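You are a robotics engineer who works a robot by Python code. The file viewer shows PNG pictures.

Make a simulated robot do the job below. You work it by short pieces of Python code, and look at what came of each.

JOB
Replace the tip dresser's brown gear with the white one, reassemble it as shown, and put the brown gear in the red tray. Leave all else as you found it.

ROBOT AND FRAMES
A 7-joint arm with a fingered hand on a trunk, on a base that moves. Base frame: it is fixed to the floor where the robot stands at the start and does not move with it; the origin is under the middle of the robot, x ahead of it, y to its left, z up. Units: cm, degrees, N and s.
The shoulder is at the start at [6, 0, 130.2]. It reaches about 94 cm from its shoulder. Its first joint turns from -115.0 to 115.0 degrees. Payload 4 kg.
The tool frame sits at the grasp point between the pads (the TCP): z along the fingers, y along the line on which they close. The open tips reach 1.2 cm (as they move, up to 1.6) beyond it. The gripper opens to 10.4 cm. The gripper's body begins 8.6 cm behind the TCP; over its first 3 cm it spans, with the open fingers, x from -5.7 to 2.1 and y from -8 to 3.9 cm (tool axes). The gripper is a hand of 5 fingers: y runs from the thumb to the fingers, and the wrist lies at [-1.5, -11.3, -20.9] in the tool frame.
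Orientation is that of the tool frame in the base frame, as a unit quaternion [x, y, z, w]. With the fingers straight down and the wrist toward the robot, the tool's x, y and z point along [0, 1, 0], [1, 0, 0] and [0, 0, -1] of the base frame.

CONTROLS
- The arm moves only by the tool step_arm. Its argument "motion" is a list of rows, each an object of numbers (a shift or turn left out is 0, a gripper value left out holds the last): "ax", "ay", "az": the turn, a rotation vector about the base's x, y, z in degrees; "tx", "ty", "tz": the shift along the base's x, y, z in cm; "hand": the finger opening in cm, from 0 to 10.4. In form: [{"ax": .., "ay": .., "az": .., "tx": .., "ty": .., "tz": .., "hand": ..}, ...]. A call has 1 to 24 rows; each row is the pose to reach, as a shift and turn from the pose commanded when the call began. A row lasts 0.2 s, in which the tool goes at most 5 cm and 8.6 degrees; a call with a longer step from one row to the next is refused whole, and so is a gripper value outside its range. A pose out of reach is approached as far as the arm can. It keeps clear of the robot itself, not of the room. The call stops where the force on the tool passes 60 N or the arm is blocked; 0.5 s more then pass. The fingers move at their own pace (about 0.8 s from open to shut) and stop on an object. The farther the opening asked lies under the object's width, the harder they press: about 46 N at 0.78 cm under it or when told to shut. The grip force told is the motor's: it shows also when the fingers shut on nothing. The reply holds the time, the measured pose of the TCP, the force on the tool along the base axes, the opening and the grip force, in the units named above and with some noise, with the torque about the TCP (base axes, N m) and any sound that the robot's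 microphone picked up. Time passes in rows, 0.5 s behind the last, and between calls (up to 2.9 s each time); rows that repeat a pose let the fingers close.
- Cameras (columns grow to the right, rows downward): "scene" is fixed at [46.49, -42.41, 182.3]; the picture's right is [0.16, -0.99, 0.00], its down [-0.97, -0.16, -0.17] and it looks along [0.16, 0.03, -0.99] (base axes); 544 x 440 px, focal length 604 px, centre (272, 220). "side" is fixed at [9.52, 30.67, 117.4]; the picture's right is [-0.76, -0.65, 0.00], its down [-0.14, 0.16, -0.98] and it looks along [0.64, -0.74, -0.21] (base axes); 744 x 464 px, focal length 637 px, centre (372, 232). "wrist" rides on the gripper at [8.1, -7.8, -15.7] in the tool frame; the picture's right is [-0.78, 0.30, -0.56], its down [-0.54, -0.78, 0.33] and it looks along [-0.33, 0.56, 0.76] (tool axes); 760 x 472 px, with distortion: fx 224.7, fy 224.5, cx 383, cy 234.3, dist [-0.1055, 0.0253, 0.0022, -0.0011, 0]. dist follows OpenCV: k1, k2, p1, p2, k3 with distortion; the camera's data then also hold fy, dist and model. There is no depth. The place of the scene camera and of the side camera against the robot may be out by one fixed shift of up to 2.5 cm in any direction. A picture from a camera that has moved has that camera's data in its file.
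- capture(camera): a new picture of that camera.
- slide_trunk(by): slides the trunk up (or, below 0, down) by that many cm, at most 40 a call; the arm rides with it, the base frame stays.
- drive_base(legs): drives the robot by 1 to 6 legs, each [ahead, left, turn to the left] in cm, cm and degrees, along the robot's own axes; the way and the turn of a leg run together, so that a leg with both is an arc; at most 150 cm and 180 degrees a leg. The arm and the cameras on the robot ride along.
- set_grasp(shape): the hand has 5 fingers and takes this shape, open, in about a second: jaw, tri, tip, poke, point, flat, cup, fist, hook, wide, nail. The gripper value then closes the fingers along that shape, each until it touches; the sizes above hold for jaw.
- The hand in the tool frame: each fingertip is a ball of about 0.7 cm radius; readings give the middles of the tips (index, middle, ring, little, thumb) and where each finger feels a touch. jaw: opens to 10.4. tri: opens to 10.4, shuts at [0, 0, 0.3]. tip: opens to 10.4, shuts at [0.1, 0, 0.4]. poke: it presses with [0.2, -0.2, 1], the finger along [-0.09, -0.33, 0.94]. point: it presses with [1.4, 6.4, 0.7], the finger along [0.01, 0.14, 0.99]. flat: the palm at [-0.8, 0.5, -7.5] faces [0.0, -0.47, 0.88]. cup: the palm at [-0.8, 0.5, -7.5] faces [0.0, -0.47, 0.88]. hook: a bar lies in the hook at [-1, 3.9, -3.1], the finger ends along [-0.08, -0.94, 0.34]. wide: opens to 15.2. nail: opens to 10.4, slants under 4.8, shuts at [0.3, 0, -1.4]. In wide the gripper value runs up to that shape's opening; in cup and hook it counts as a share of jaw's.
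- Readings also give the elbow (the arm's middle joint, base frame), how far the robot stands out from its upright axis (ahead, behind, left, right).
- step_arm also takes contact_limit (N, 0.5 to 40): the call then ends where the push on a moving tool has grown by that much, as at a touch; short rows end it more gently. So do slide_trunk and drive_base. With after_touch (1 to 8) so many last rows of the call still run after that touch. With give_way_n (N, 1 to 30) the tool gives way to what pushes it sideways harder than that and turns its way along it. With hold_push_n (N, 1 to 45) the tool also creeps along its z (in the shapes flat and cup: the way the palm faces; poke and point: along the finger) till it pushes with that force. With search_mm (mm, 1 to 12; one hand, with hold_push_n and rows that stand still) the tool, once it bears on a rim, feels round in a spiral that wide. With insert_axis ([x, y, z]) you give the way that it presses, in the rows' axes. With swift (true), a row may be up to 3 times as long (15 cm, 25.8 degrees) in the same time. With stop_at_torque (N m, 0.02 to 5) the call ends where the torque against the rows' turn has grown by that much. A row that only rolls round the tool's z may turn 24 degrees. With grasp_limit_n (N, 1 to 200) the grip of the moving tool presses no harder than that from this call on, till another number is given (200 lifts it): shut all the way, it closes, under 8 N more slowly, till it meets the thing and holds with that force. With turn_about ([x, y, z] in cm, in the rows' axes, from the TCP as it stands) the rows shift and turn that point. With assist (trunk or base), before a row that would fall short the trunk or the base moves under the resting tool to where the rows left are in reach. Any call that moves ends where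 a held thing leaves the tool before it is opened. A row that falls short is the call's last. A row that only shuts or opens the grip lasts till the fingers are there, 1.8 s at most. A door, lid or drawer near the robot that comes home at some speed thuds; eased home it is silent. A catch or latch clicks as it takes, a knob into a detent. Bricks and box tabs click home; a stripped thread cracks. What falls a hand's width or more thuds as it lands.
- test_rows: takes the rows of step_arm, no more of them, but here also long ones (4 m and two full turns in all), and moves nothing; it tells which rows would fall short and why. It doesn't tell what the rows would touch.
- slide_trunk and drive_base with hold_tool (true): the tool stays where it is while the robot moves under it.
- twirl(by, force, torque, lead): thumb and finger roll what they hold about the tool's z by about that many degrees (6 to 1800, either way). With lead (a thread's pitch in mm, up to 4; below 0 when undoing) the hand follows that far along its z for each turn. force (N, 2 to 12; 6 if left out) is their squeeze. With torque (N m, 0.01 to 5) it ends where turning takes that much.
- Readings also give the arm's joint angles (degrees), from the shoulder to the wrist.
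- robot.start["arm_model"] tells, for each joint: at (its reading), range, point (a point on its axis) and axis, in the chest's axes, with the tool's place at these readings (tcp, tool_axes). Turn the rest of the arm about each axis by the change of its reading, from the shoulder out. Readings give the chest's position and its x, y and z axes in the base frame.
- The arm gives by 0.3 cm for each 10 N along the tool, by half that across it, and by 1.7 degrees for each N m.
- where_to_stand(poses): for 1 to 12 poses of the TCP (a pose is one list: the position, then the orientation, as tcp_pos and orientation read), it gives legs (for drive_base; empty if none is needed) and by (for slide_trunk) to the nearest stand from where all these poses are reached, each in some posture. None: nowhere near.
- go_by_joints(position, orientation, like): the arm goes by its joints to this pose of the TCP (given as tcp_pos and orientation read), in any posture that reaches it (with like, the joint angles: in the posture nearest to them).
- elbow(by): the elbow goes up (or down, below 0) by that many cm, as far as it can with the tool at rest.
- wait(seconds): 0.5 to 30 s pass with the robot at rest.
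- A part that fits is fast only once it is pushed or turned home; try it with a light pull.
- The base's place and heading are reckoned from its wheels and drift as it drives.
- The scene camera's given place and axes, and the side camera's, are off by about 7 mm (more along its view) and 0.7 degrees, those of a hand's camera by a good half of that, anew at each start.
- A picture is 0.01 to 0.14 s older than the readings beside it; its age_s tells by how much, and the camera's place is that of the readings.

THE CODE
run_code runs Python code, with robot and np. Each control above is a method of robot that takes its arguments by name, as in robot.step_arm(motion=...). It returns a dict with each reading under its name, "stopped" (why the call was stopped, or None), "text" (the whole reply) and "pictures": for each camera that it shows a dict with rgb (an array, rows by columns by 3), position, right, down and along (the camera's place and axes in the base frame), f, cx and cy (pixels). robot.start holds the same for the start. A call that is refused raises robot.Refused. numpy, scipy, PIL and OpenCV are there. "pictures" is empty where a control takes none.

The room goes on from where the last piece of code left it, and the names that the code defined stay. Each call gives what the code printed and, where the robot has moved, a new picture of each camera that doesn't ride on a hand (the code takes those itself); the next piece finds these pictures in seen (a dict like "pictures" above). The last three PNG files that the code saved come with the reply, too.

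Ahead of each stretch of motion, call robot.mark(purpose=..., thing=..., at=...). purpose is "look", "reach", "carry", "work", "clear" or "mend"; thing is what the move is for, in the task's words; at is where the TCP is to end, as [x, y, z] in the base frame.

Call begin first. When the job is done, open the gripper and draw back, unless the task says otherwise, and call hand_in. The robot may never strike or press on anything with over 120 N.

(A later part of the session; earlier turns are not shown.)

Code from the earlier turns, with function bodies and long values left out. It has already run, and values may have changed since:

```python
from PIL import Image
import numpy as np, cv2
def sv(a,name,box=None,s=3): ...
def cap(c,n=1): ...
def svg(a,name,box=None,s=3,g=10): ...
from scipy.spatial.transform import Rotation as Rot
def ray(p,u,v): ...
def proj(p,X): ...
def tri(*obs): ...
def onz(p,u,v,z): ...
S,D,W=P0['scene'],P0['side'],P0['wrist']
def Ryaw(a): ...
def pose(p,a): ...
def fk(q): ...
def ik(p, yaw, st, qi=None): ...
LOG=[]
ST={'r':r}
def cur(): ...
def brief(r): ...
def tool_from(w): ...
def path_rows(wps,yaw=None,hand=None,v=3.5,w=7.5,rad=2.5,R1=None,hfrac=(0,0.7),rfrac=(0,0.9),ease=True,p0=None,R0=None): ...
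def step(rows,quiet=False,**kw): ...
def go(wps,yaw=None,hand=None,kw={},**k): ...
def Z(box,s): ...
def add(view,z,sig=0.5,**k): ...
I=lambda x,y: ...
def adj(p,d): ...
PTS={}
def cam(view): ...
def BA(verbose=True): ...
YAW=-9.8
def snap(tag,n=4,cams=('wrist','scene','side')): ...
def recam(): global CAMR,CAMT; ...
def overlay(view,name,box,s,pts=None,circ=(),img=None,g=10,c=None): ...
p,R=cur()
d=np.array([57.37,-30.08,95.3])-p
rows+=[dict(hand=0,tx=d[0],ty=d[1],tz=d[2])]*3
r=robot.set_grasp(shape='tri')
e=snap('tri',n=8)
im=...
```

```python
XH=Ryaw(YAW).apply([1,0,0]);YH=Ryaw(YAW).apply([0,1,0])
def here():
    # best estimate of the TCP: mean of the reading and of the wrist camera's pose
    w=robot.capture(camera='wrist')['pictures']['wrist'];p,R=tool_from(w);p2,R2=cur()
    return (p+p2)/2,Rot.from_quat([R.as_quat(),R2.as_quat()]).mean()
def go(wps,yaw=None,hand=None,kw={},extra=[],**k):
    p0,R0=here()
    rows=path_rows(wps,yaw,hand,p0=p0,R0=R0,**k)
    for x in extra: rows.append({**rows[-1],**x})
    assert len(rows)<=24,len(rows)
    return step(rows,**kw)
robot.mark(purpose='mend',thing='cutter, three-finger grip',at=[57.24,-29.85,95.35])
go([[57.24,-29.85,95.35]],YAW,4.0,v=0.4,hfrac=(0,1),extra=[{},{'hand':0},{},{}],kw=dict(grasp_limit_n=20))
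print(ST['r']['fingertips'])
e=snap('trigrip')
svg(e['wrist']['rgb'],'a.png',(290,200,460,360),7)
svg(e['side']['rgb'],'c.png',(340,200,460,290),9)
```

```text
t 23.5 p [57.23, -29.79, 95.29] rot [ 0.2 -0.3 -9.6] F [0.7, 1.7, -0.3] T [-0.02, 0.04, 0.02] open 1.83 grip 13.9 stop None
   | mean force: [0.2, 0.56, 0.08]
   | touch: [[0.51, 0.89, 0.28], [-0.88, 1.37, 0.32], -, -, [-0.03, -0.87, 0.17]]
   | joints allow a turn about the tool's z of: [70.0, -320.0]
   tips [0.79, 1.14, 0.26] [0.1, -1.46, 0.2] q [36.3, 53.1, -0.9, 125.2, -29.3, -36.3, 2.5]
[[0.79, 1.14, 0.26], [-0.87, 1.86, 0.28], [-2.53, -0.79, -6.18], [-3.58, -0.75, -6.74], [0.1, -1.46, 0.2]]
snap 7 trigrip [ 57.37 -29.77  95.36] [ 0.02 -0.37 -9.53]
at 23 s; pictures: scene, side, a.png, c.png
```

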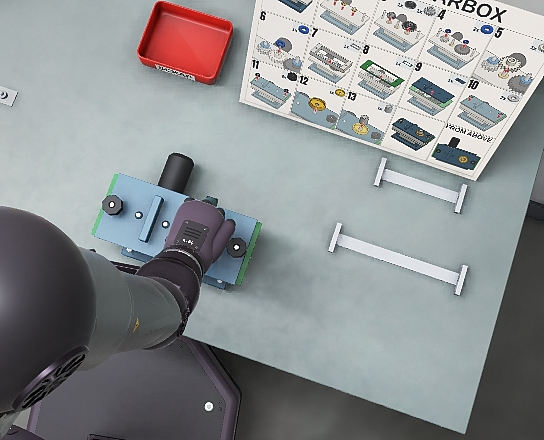

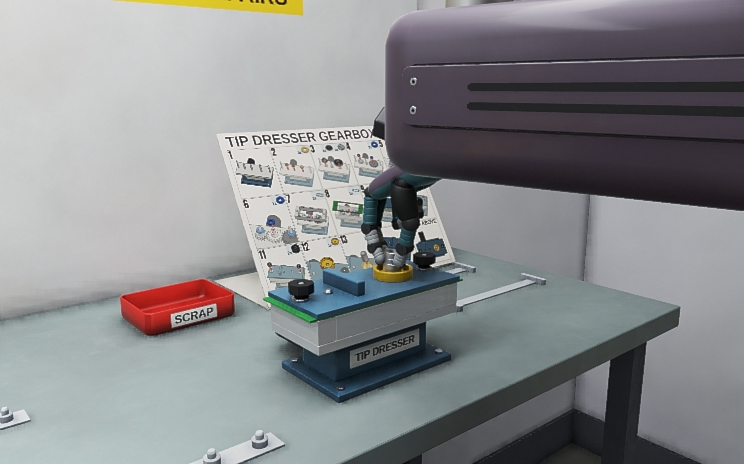

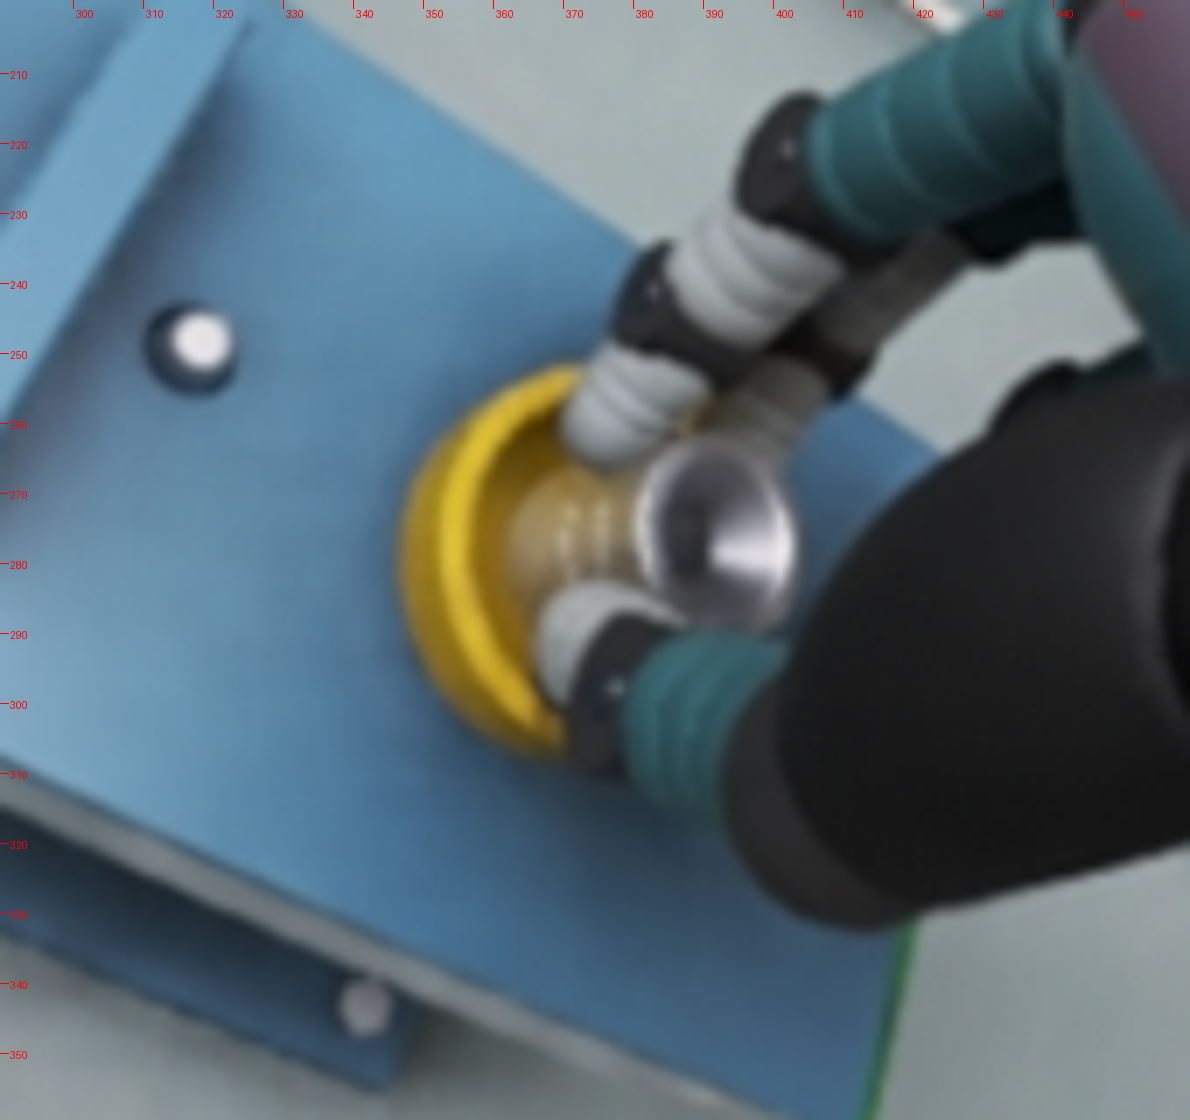

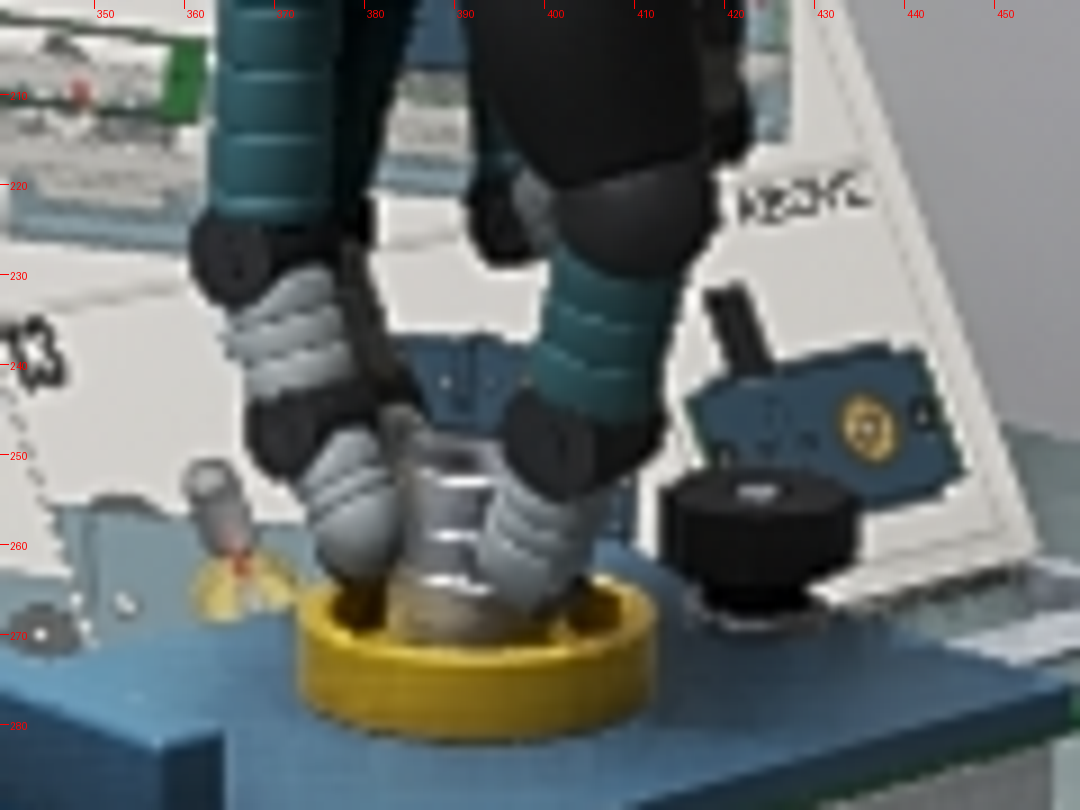

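```python
p,R=here();print(p,R.inv().apply(onz(cam(7),391.5,276,95.99)-p))
d=-0.36*XH+0.03*YH
b=dict(tx=d[0],ty=d[1])
r=step([dict(hand=2.8),dict(hand=2.8,**b),dict(hand=2.8,**b),dict(hand=0,**b),dict(**b),dict(**b)],grasp_limit_n=25)
print(r['fingertips'])
e=snap('trigrip2')
robot.mark(purpose='work',thing='pull the cutter off its shaft',at=[57.2,-30.2,99.5])
r=step([dict(tz=.1),dict(tz=.2),dict(tz=.3),dict(tz=.3),dict(tz=.3)],contact_limit=25)
print(r['fingertips'])
e=snap('tripull')
svg(e['wrist']['rgb'],'a.png',(290,200,460,360),7)
svg(e['side']['rgb'],'c.png',(340,200,460,290),9)
```

```text
[ 57.3  -29.78  95.32] [-0.39  0.18 -0.67]
t 26.9 p [57.36, -30.24, 95.41] rot [-0.1 -0.4 -9.5] F [1.1, 1.3, -0.2] T [0.01, -0.03, -0.03] open 1.8 grip 17.7 stop None
   | mean force: [0.29, 0.28, 0.21]
   | touch: [[0.57, 1.31, 0.47], [-0.5, 1.26, 0.36], -, -, [-0.06, -0.99, 0.22]]
   | joints allow a turn about the tool's z of: [70.0, -320.0]
   tips [1.04, 1.63, 0.33] [0.1, -1.51, 0.18] q [37.1, 53.1, -0.9, 125.0, -30.2, -36.1, 2.8]
[[1.04, 1.63, 0.33], [-0.86, 1.64, 0.44], [-2.54, -0.65, -6.4], [-3.61, -0.68, -6.92], [0.1, -1.51, 0.18]]
snap 8 trigrip2 [ 57.3  -30.14  95.44] [ 0.04 -0.42 -9.57]
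t 28.2 p [57.15, -30.07, 95.42] rot [ 0.  -0.3 -9.7] F [0.7, -0.1, -5.7] T [-0.01, 0.02, -0.01] open 1.68 grip 25.0 stop None
   | mean force: [1.48, 0.04, -5.4]
   | touch: [[0.62, 1.25, 0.36], [-0.6, 1.37, 0.43], -, -, [0.03, -1.03, 0.3]]
   | joints allow a turn about the tool's z of: [70.0, -320.0]
   tips [1.04, 1.63, 0.33] [0.18, -1.46, 0.2] q [37.0, 52.8, -0.9, 125.2, -30.1, -36.0, 2.9]
[[1.04, 1.63, 0.33], [-0.83, 1.67, 0.4], [-2.54, -0.38, -6.59], [-3.68, -0.55, -7.11], [0.18, -1.46, 0.2]]
snap 9 tripull [ 57.31 -30.08  95.41] [ 0.1  -0.3  -9.64]
at 28 s; pictures: scene, side, a.png, c.png
```

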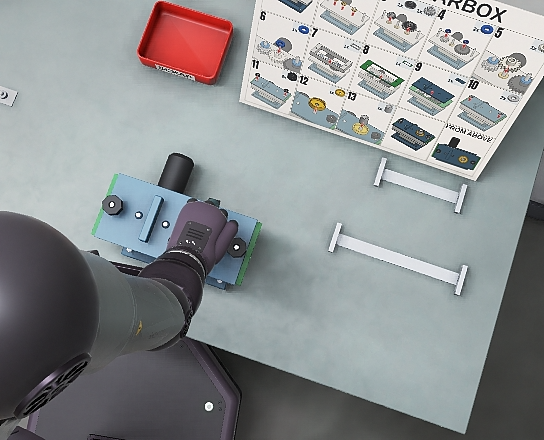

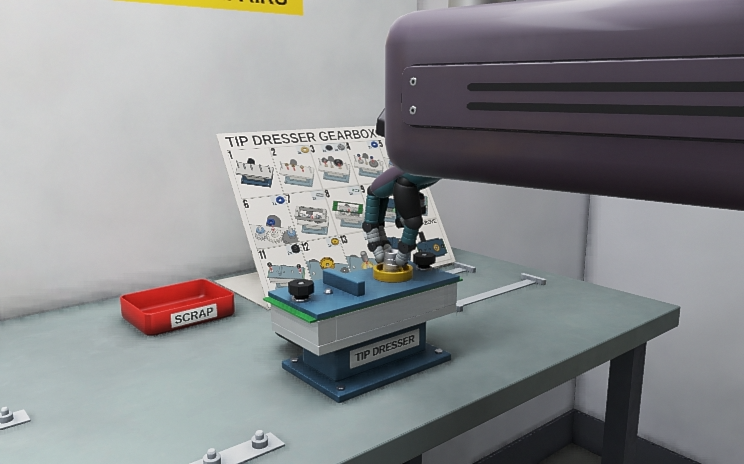

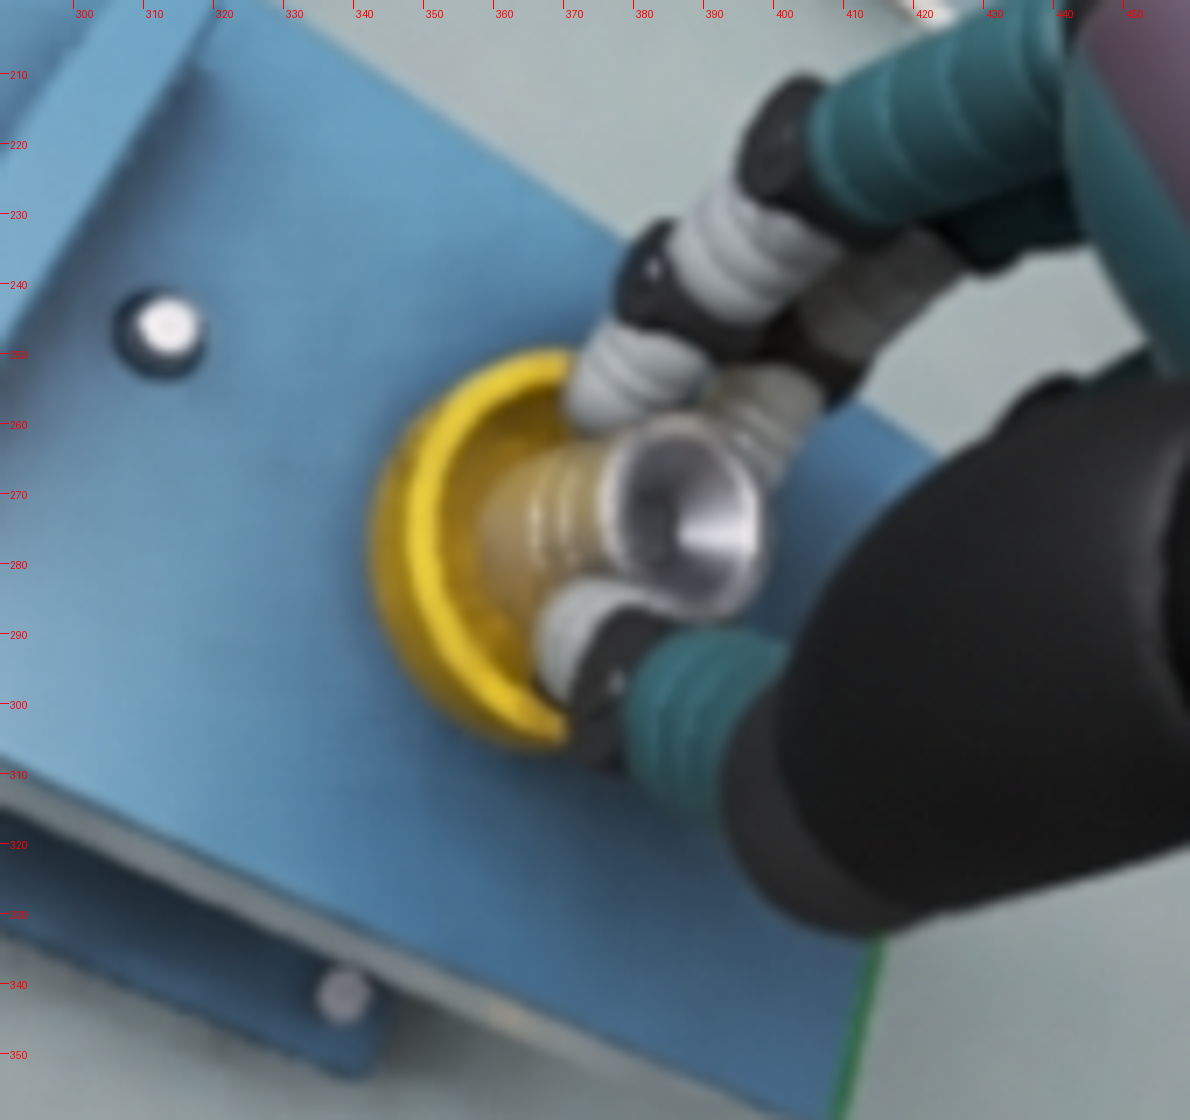

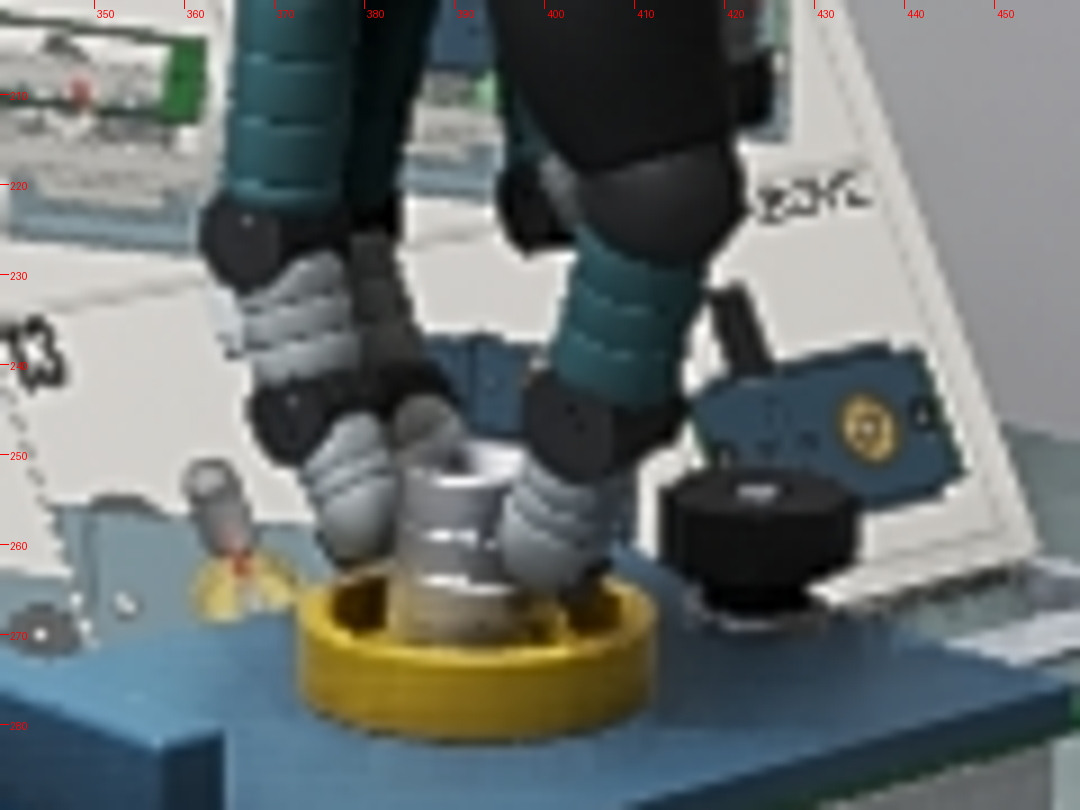

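```python
r=step([dict(tz=.1),dict(tz=.2),dict(tz=.3),dict(tz=.4),dict(tz=.5),dict(tz=.5),dict(tz=.5)],contact_limit=20,grasp_limit_n=35)
print(r['fingertips'])
e=snap('tripull2')
svg(e['wrist']['rgb'],'a.png',(290,200,460,360),7)
svg(e['side']['rgb'],'c.png',(340,200,460,290),9)
```

```text
t 30.3 p [57.26, -29.71, 95.94] rot [ 0.   0.  -9.8] F [2.2, 7.4, -5.9] T [0.07, -0.02, -0.01] open 1.45 grip 34.9 stop None
   | mean force: [2.23, 7.4, -6.11]
   | touch: [[0.51, 0.96, 0.61], [-0.91, 1.59, 0.39], -, -, [0.07, -0.48, 0.1]]
   | joints allow a turn about the tool's z of: [70.0, -320.0]
   tips [1.0, 1.03, 0.19] [0.25, -0.89, 0.0] q [36.6, 52.0, -0.8, 125.8, -29.6, -35.6, 2.9]
[[1.0, 1.03, 0.19], [-1.01, 1.93, 0.41], [-2.54, -0.38, -6.59], [-3.68, -0.55, -7.11], [0.25, -0.89, 0.0]]
snap 10 tripull2 [ 57.16 -29.73  95.86] [ 0.03 -0.16 -9.76]
at 30 s; pictures: scene, side, a.png, c.png
```

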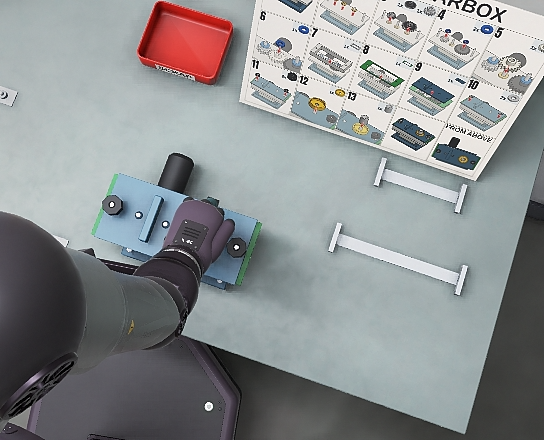

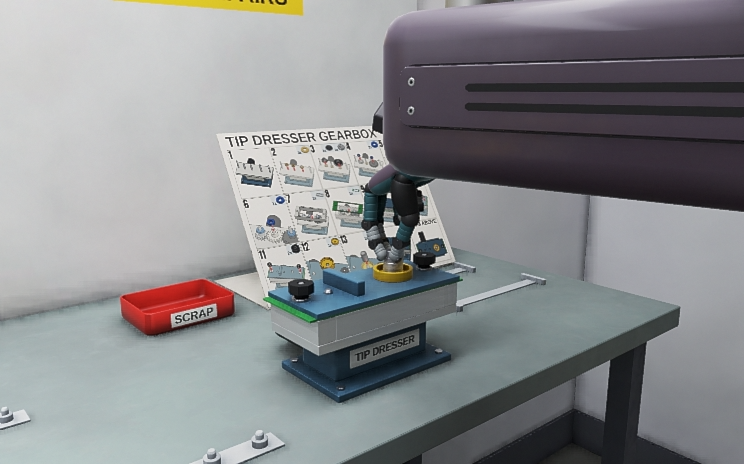

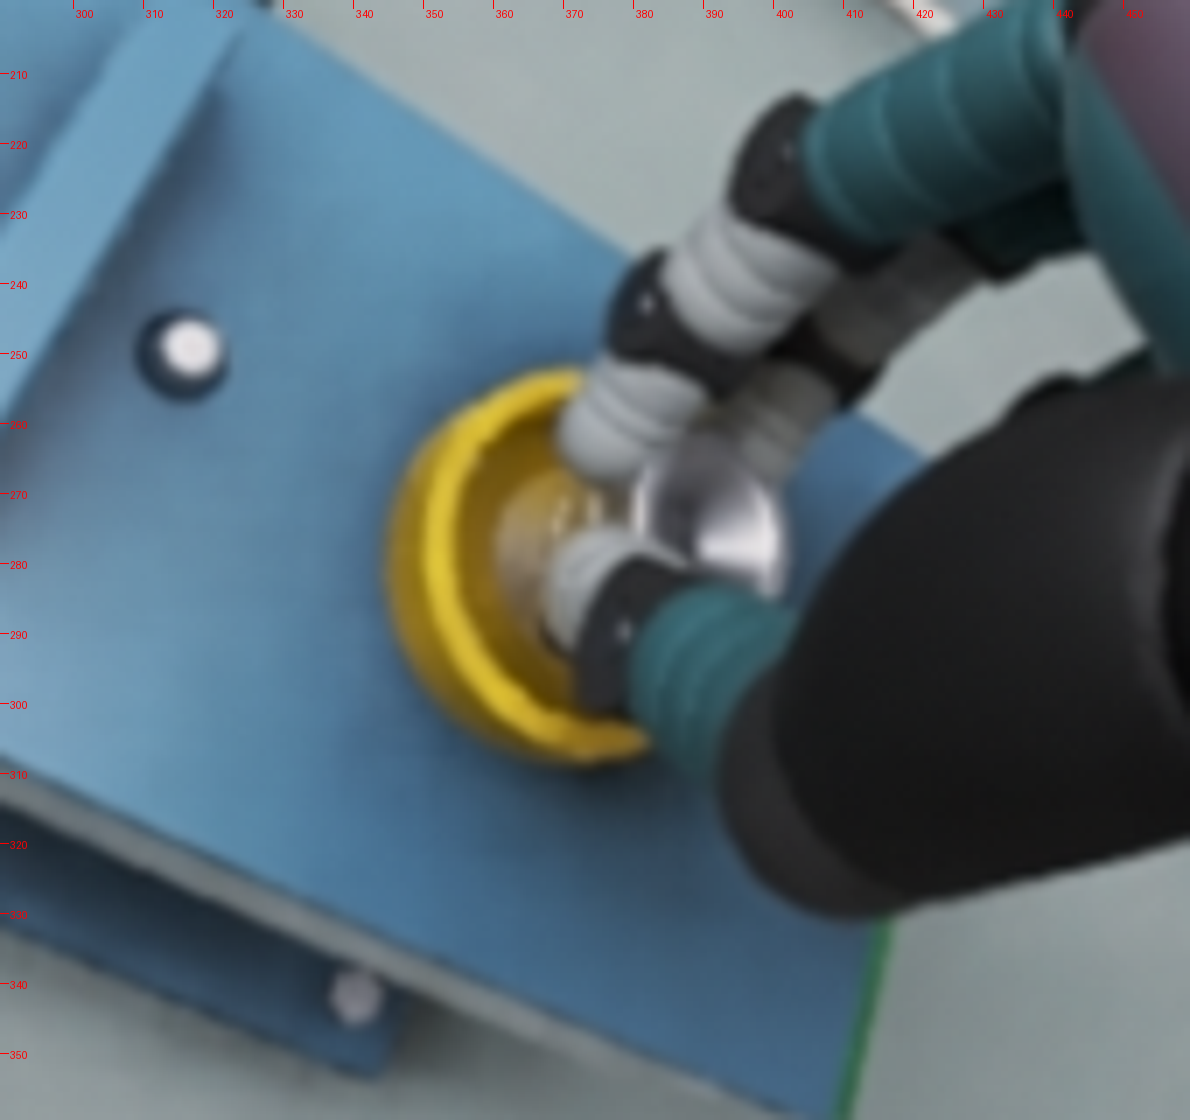

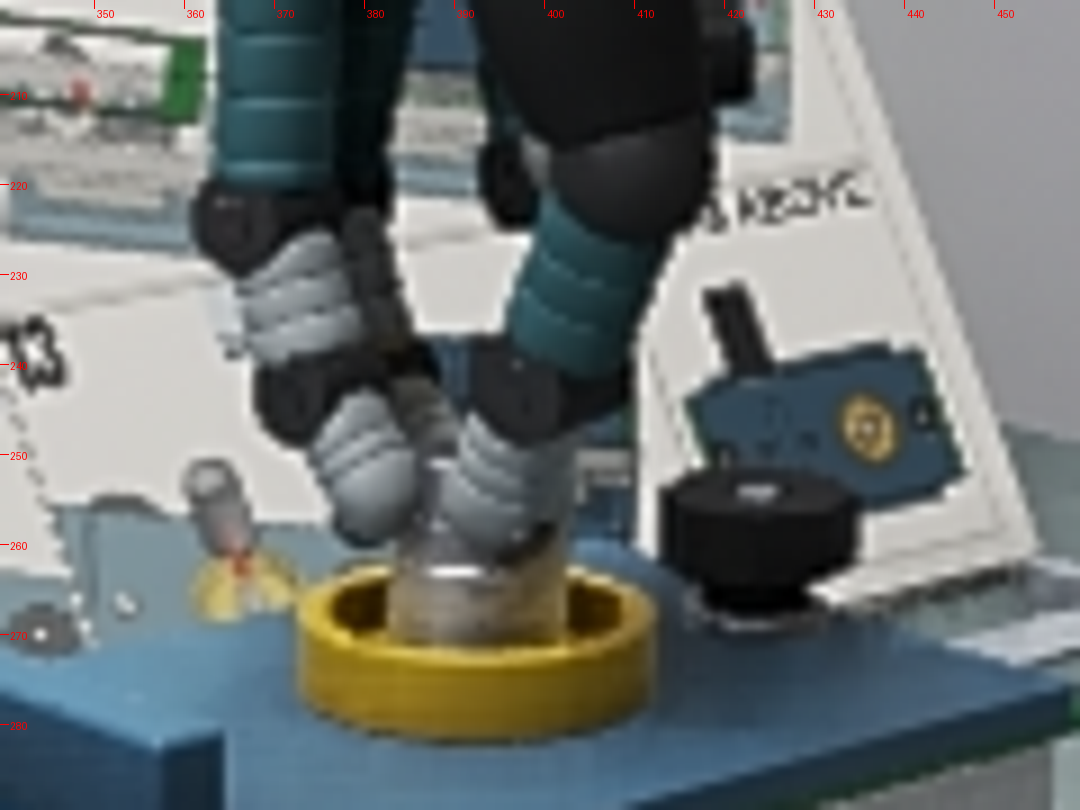

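```python
S2=cap('scene',16);
# rectify the sheet from the scene and side pictures
BL,TL,TR=PTS['sBL'],PTS['sTL'],PTS['sTR']
def rect(c,img,u0,u1,v0,v1,s=60):
    ex=(TR-TL)/np.linalg.norm(TR-TL);ey=(BL-TL)/np.linalg.norm(BL-TL)
    uu,vv=np.meshgrid(np.arange(u0,u1,1/s),np.arange(v0,v1,1/s))
    uv=proj(c,TL+uu[...,None]*ex+vv[...,None]*ey).astype(np.float32)
    return cv2.remap(img,uv[...,0],uv[...,1],cv2.INTER_LANCZOS4)
print(np.linalg.norm(TR-TL),np.linalg.norm(BL-TL))
Image.fromarray(rect(cam('S'),S['rgb'],0,26,19,30,60)).save('a.png')
Image.fromarray(rect(cam('D'),D['rgb'],0,26,19,30,60)).save('b.png')
Image.fromarray(rect(cam('D'),D['rgb'],0,42,0,22,38)).save('c.png')
```

```text
42.06065087381179 29.834805033175634
at 30 s; pictures: a.png, b.png, c.png
```

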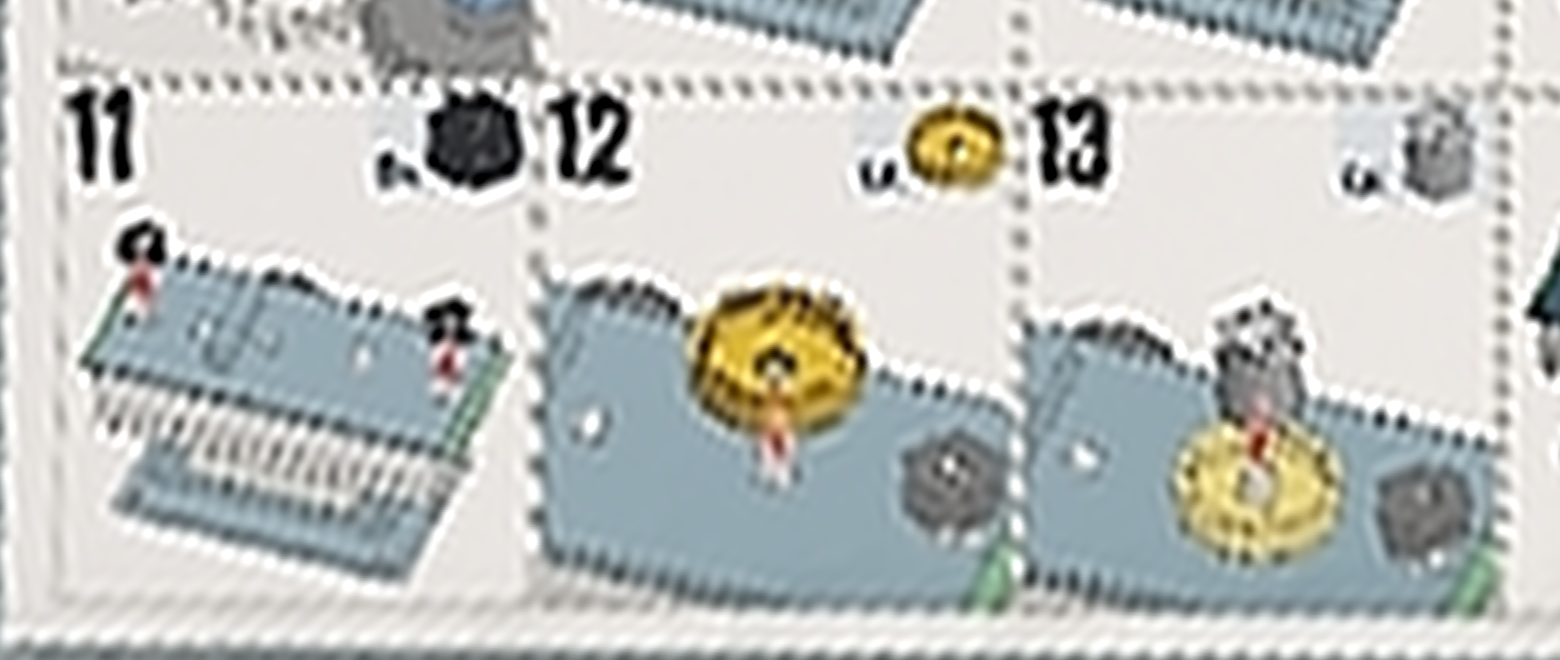

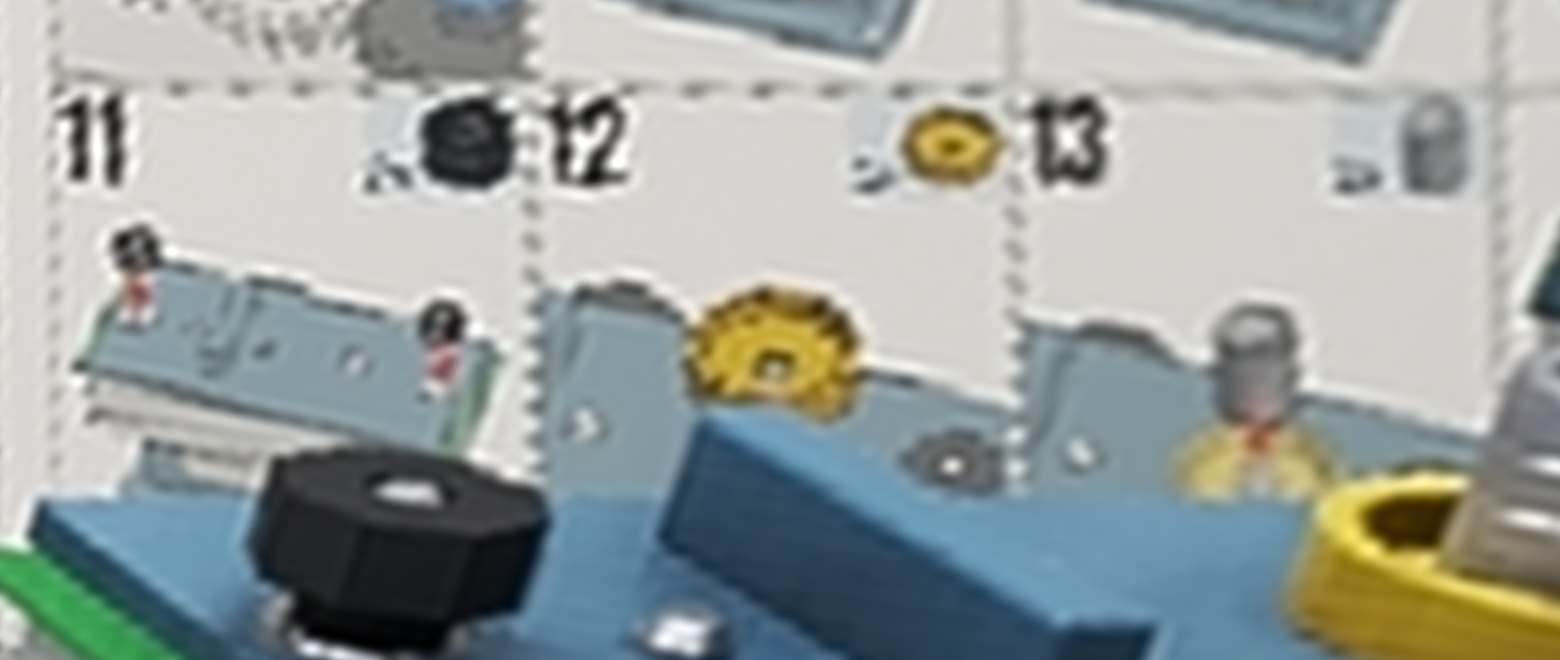

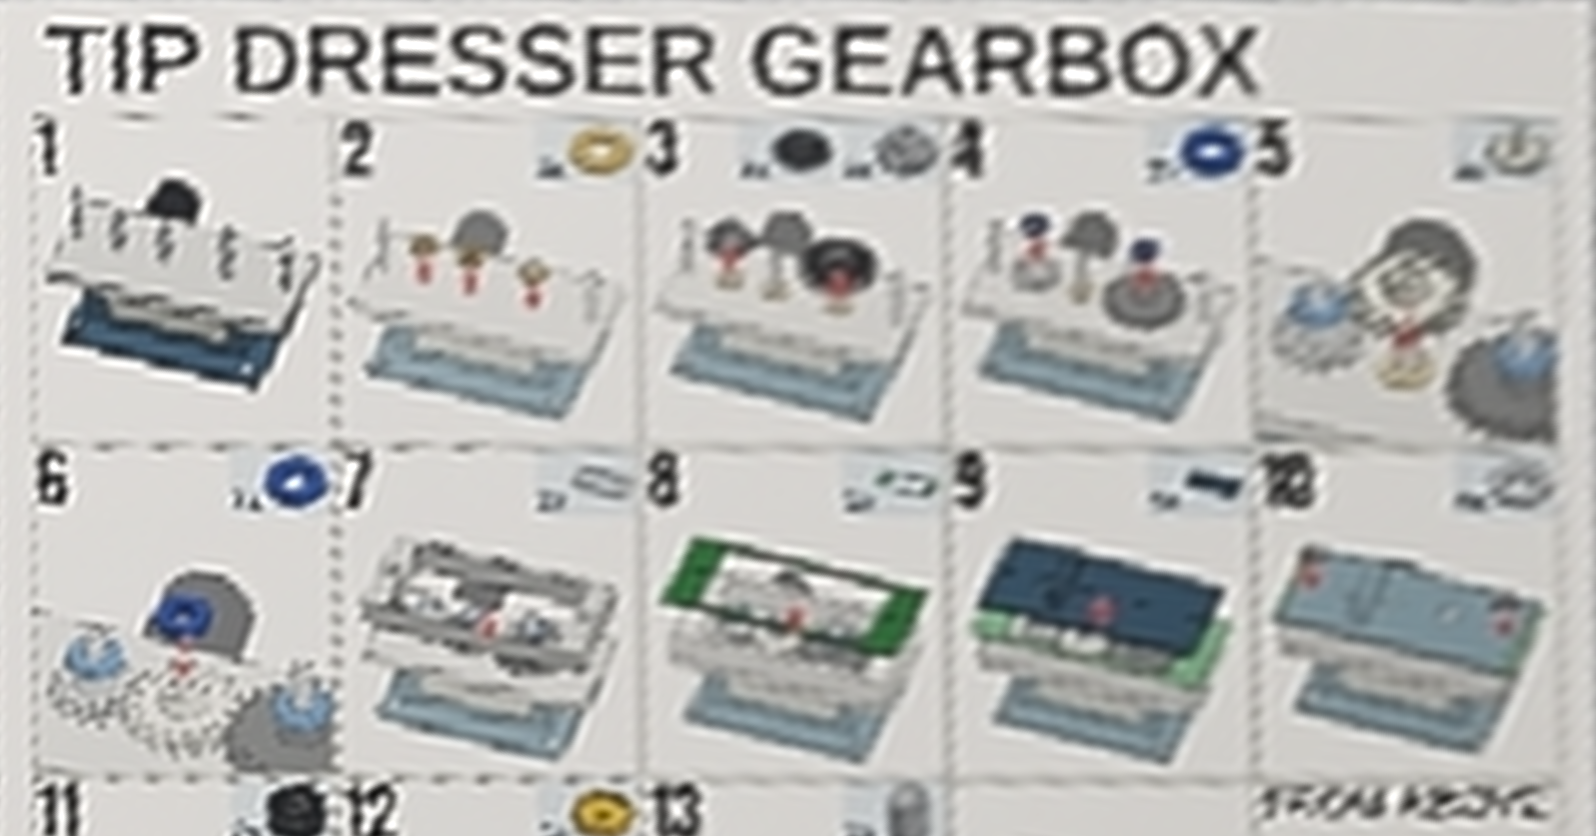

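```python
robot.mark(purpose='mend',thing='cutter, grip again',at=[57.3,-30.15,95.25])
r=step([dict(hand=3.0),dict(hand=3.0)],quiet=True)
go([[57.3,-30.15,95.25]],YAW,3.0,v=0.5,extra=[{'hand':1.55},{},{}],kw=dict(grasp_limit_n=30))
print(ST['r']['fingertips'])
e=snap('trigrip3')
svg(e['wrist']['rgb'],'a.png',(290,200,460,360),7)
svg(e['side']['rgb'],'c.png',(340,200,460,290),9)
```

```text
t 35.2 p [57.33, -30.45, 95.64] rot [ 0.   0.  -9.8] F [0.1, 0.0, -0.2] T [0.01, -0.03, -0.01] open 1.72 grip 12.3 stop None
   | mean force: [0.54, 0.68, 0.09]
   | touch: [[0.73, 1.14, 0.33], [-0.65, 1.12, 0.33], -, -, [-0.02, -1.06, 0.21]]
   | joints allow a turn about the tool's z of: [70.0, -320.0]
   tips [0.9, 1.59, 0.46] [0.09, -1.62, 0.21] q [37.1, 52.6, -0.8, 124.8, -30.3, -35.2, 3.2]
[[0.9, 1.59, 0.46], [-0.98, 1.52, 0.27], [-2.51, -0.63, -6.31], [-3.56, -0.7, -6.86], [0.09, -1.62, 0.21]]
snap 11 trigrip3 [ 57.37 -30.36  95.54] [ 0.07 -0.06 -9.88]
at 35 s; pictures: scene, side, a.png, c.png
```

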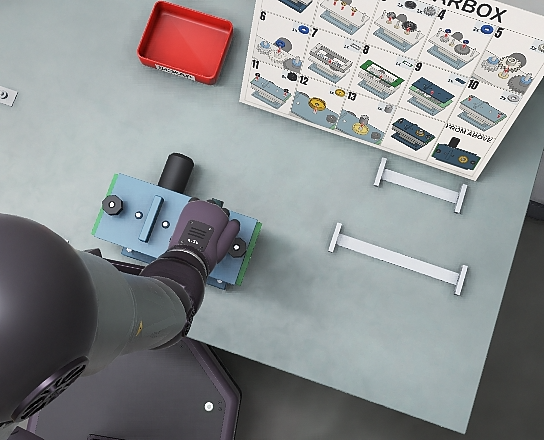

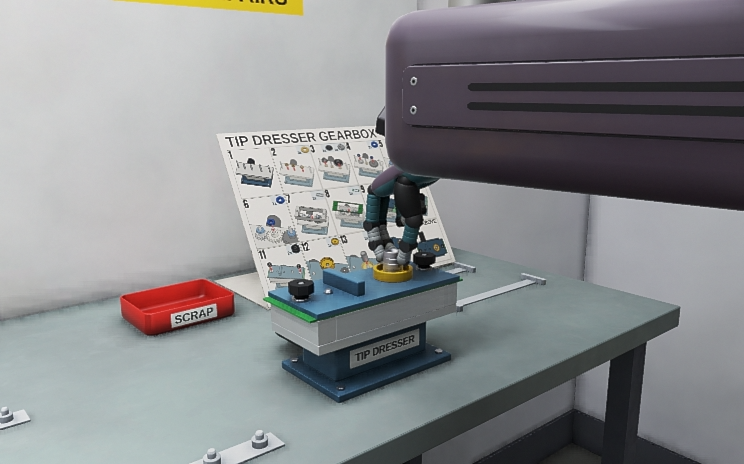

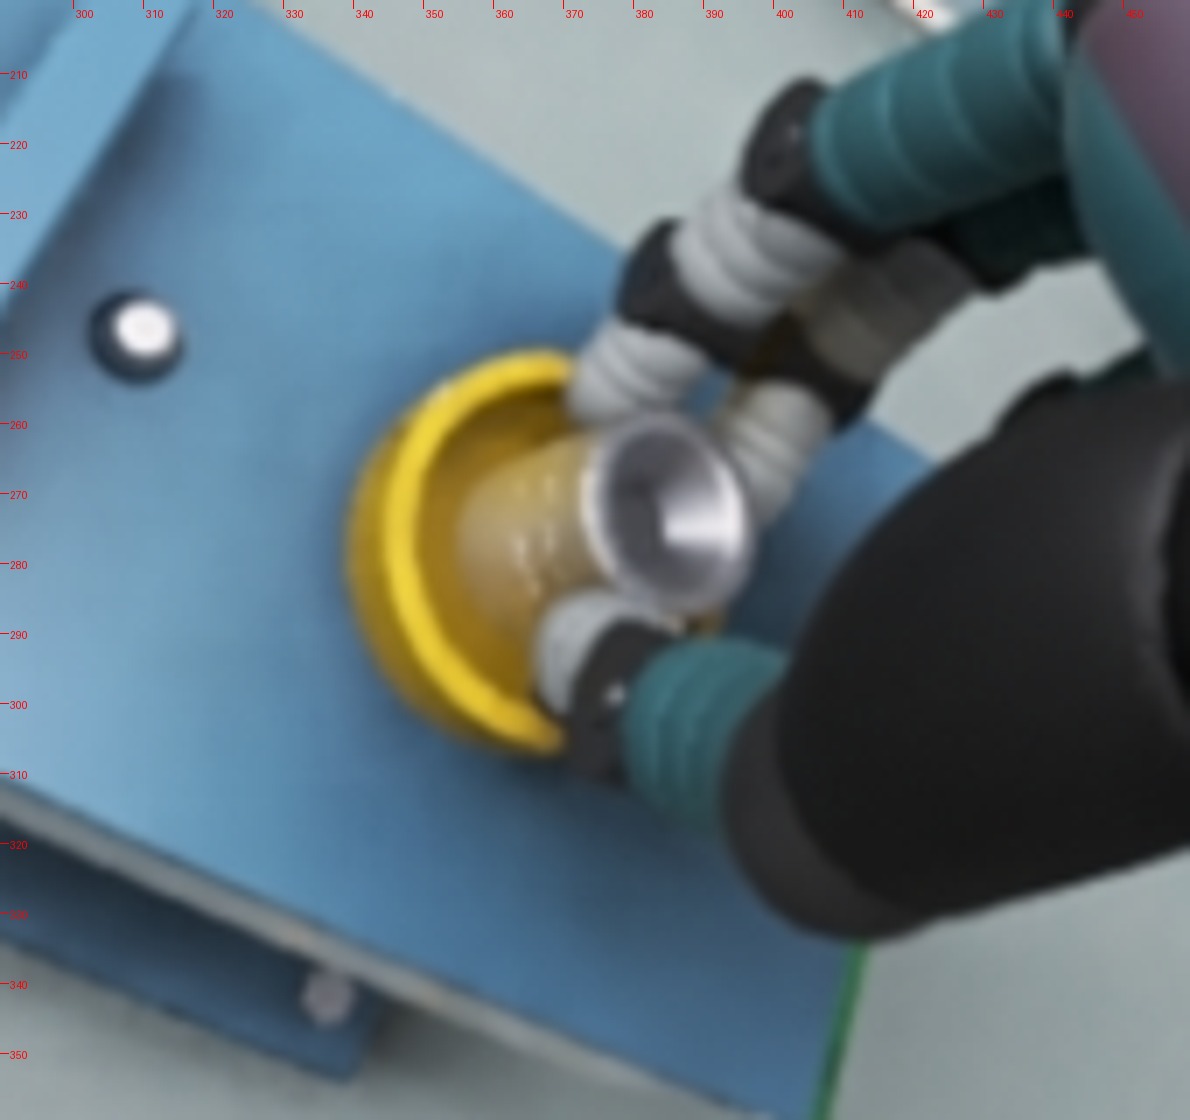

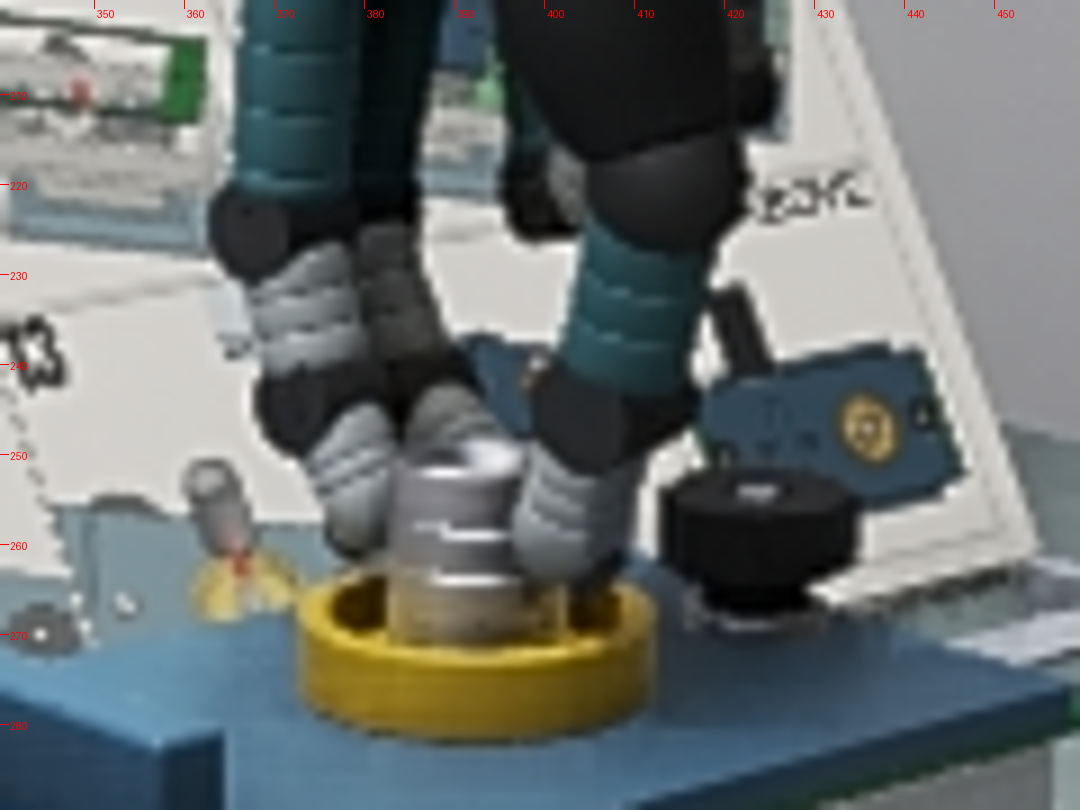

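```python
robot.mark(purpose='work',thing='twist and pull the cutter off its shaft',at=[57.35,-30.4,96.2])
rows=[dict(hand=1.2),dict(hand=1.2)]+[dict(az=a,tz=t) for a,t in [(3,.1),(8,.2),(14,.3),(20,.35),(25,.4),(25,.4),(25,.4)]]
r=step(rows,turn_about=list(0.1*YH),stop_at_torque=0.35)
print(r['fingertips'])
e=snap('twist')
svg(e['wrist']['rgb'],'a.png',(290,200,460,360),7)
svg(e['side']['rgb'],'c.png',(340,200,460,290),9)
```

```text
t 37.7 p [57.26, -30.47, 95.89] rot [ 0.1  0.2 15.1] F [2.2, 2.3, -4.6] T [0.0, -0.05, -0.04] open 1.52 grip 22.1 stop None
   | mean force: [1.65, 1.66, -5.43]
   | touch: [[0.83, 1.13, 0.46], [-0.67, 1.21, 0.52], -, -, [-0.1, -1.05, 0.35]]
   | joints allow a turn about the tool's z of: [90.0, -290.0]
   tips [0.99, 1.62, 0.51] [-0.04, -1.52, 0.28] q [49.0, 53.0, 5.9, 118.2, -70.5, -28.9, 11.5]
[[0.99, 1.62, 0.51], [-0.91, 1.42, 0.29], [-2.45, -0.49, -6.61], [-3.67, -0.55, -7.04], [-0.04, -1.52, 0.28]]
snap 12 twist [ 57.4  -30.47  95.85] [ 0.03  0.2  15.1 ]
at 38 s; pictures: scene, side, a.png, c.png
```

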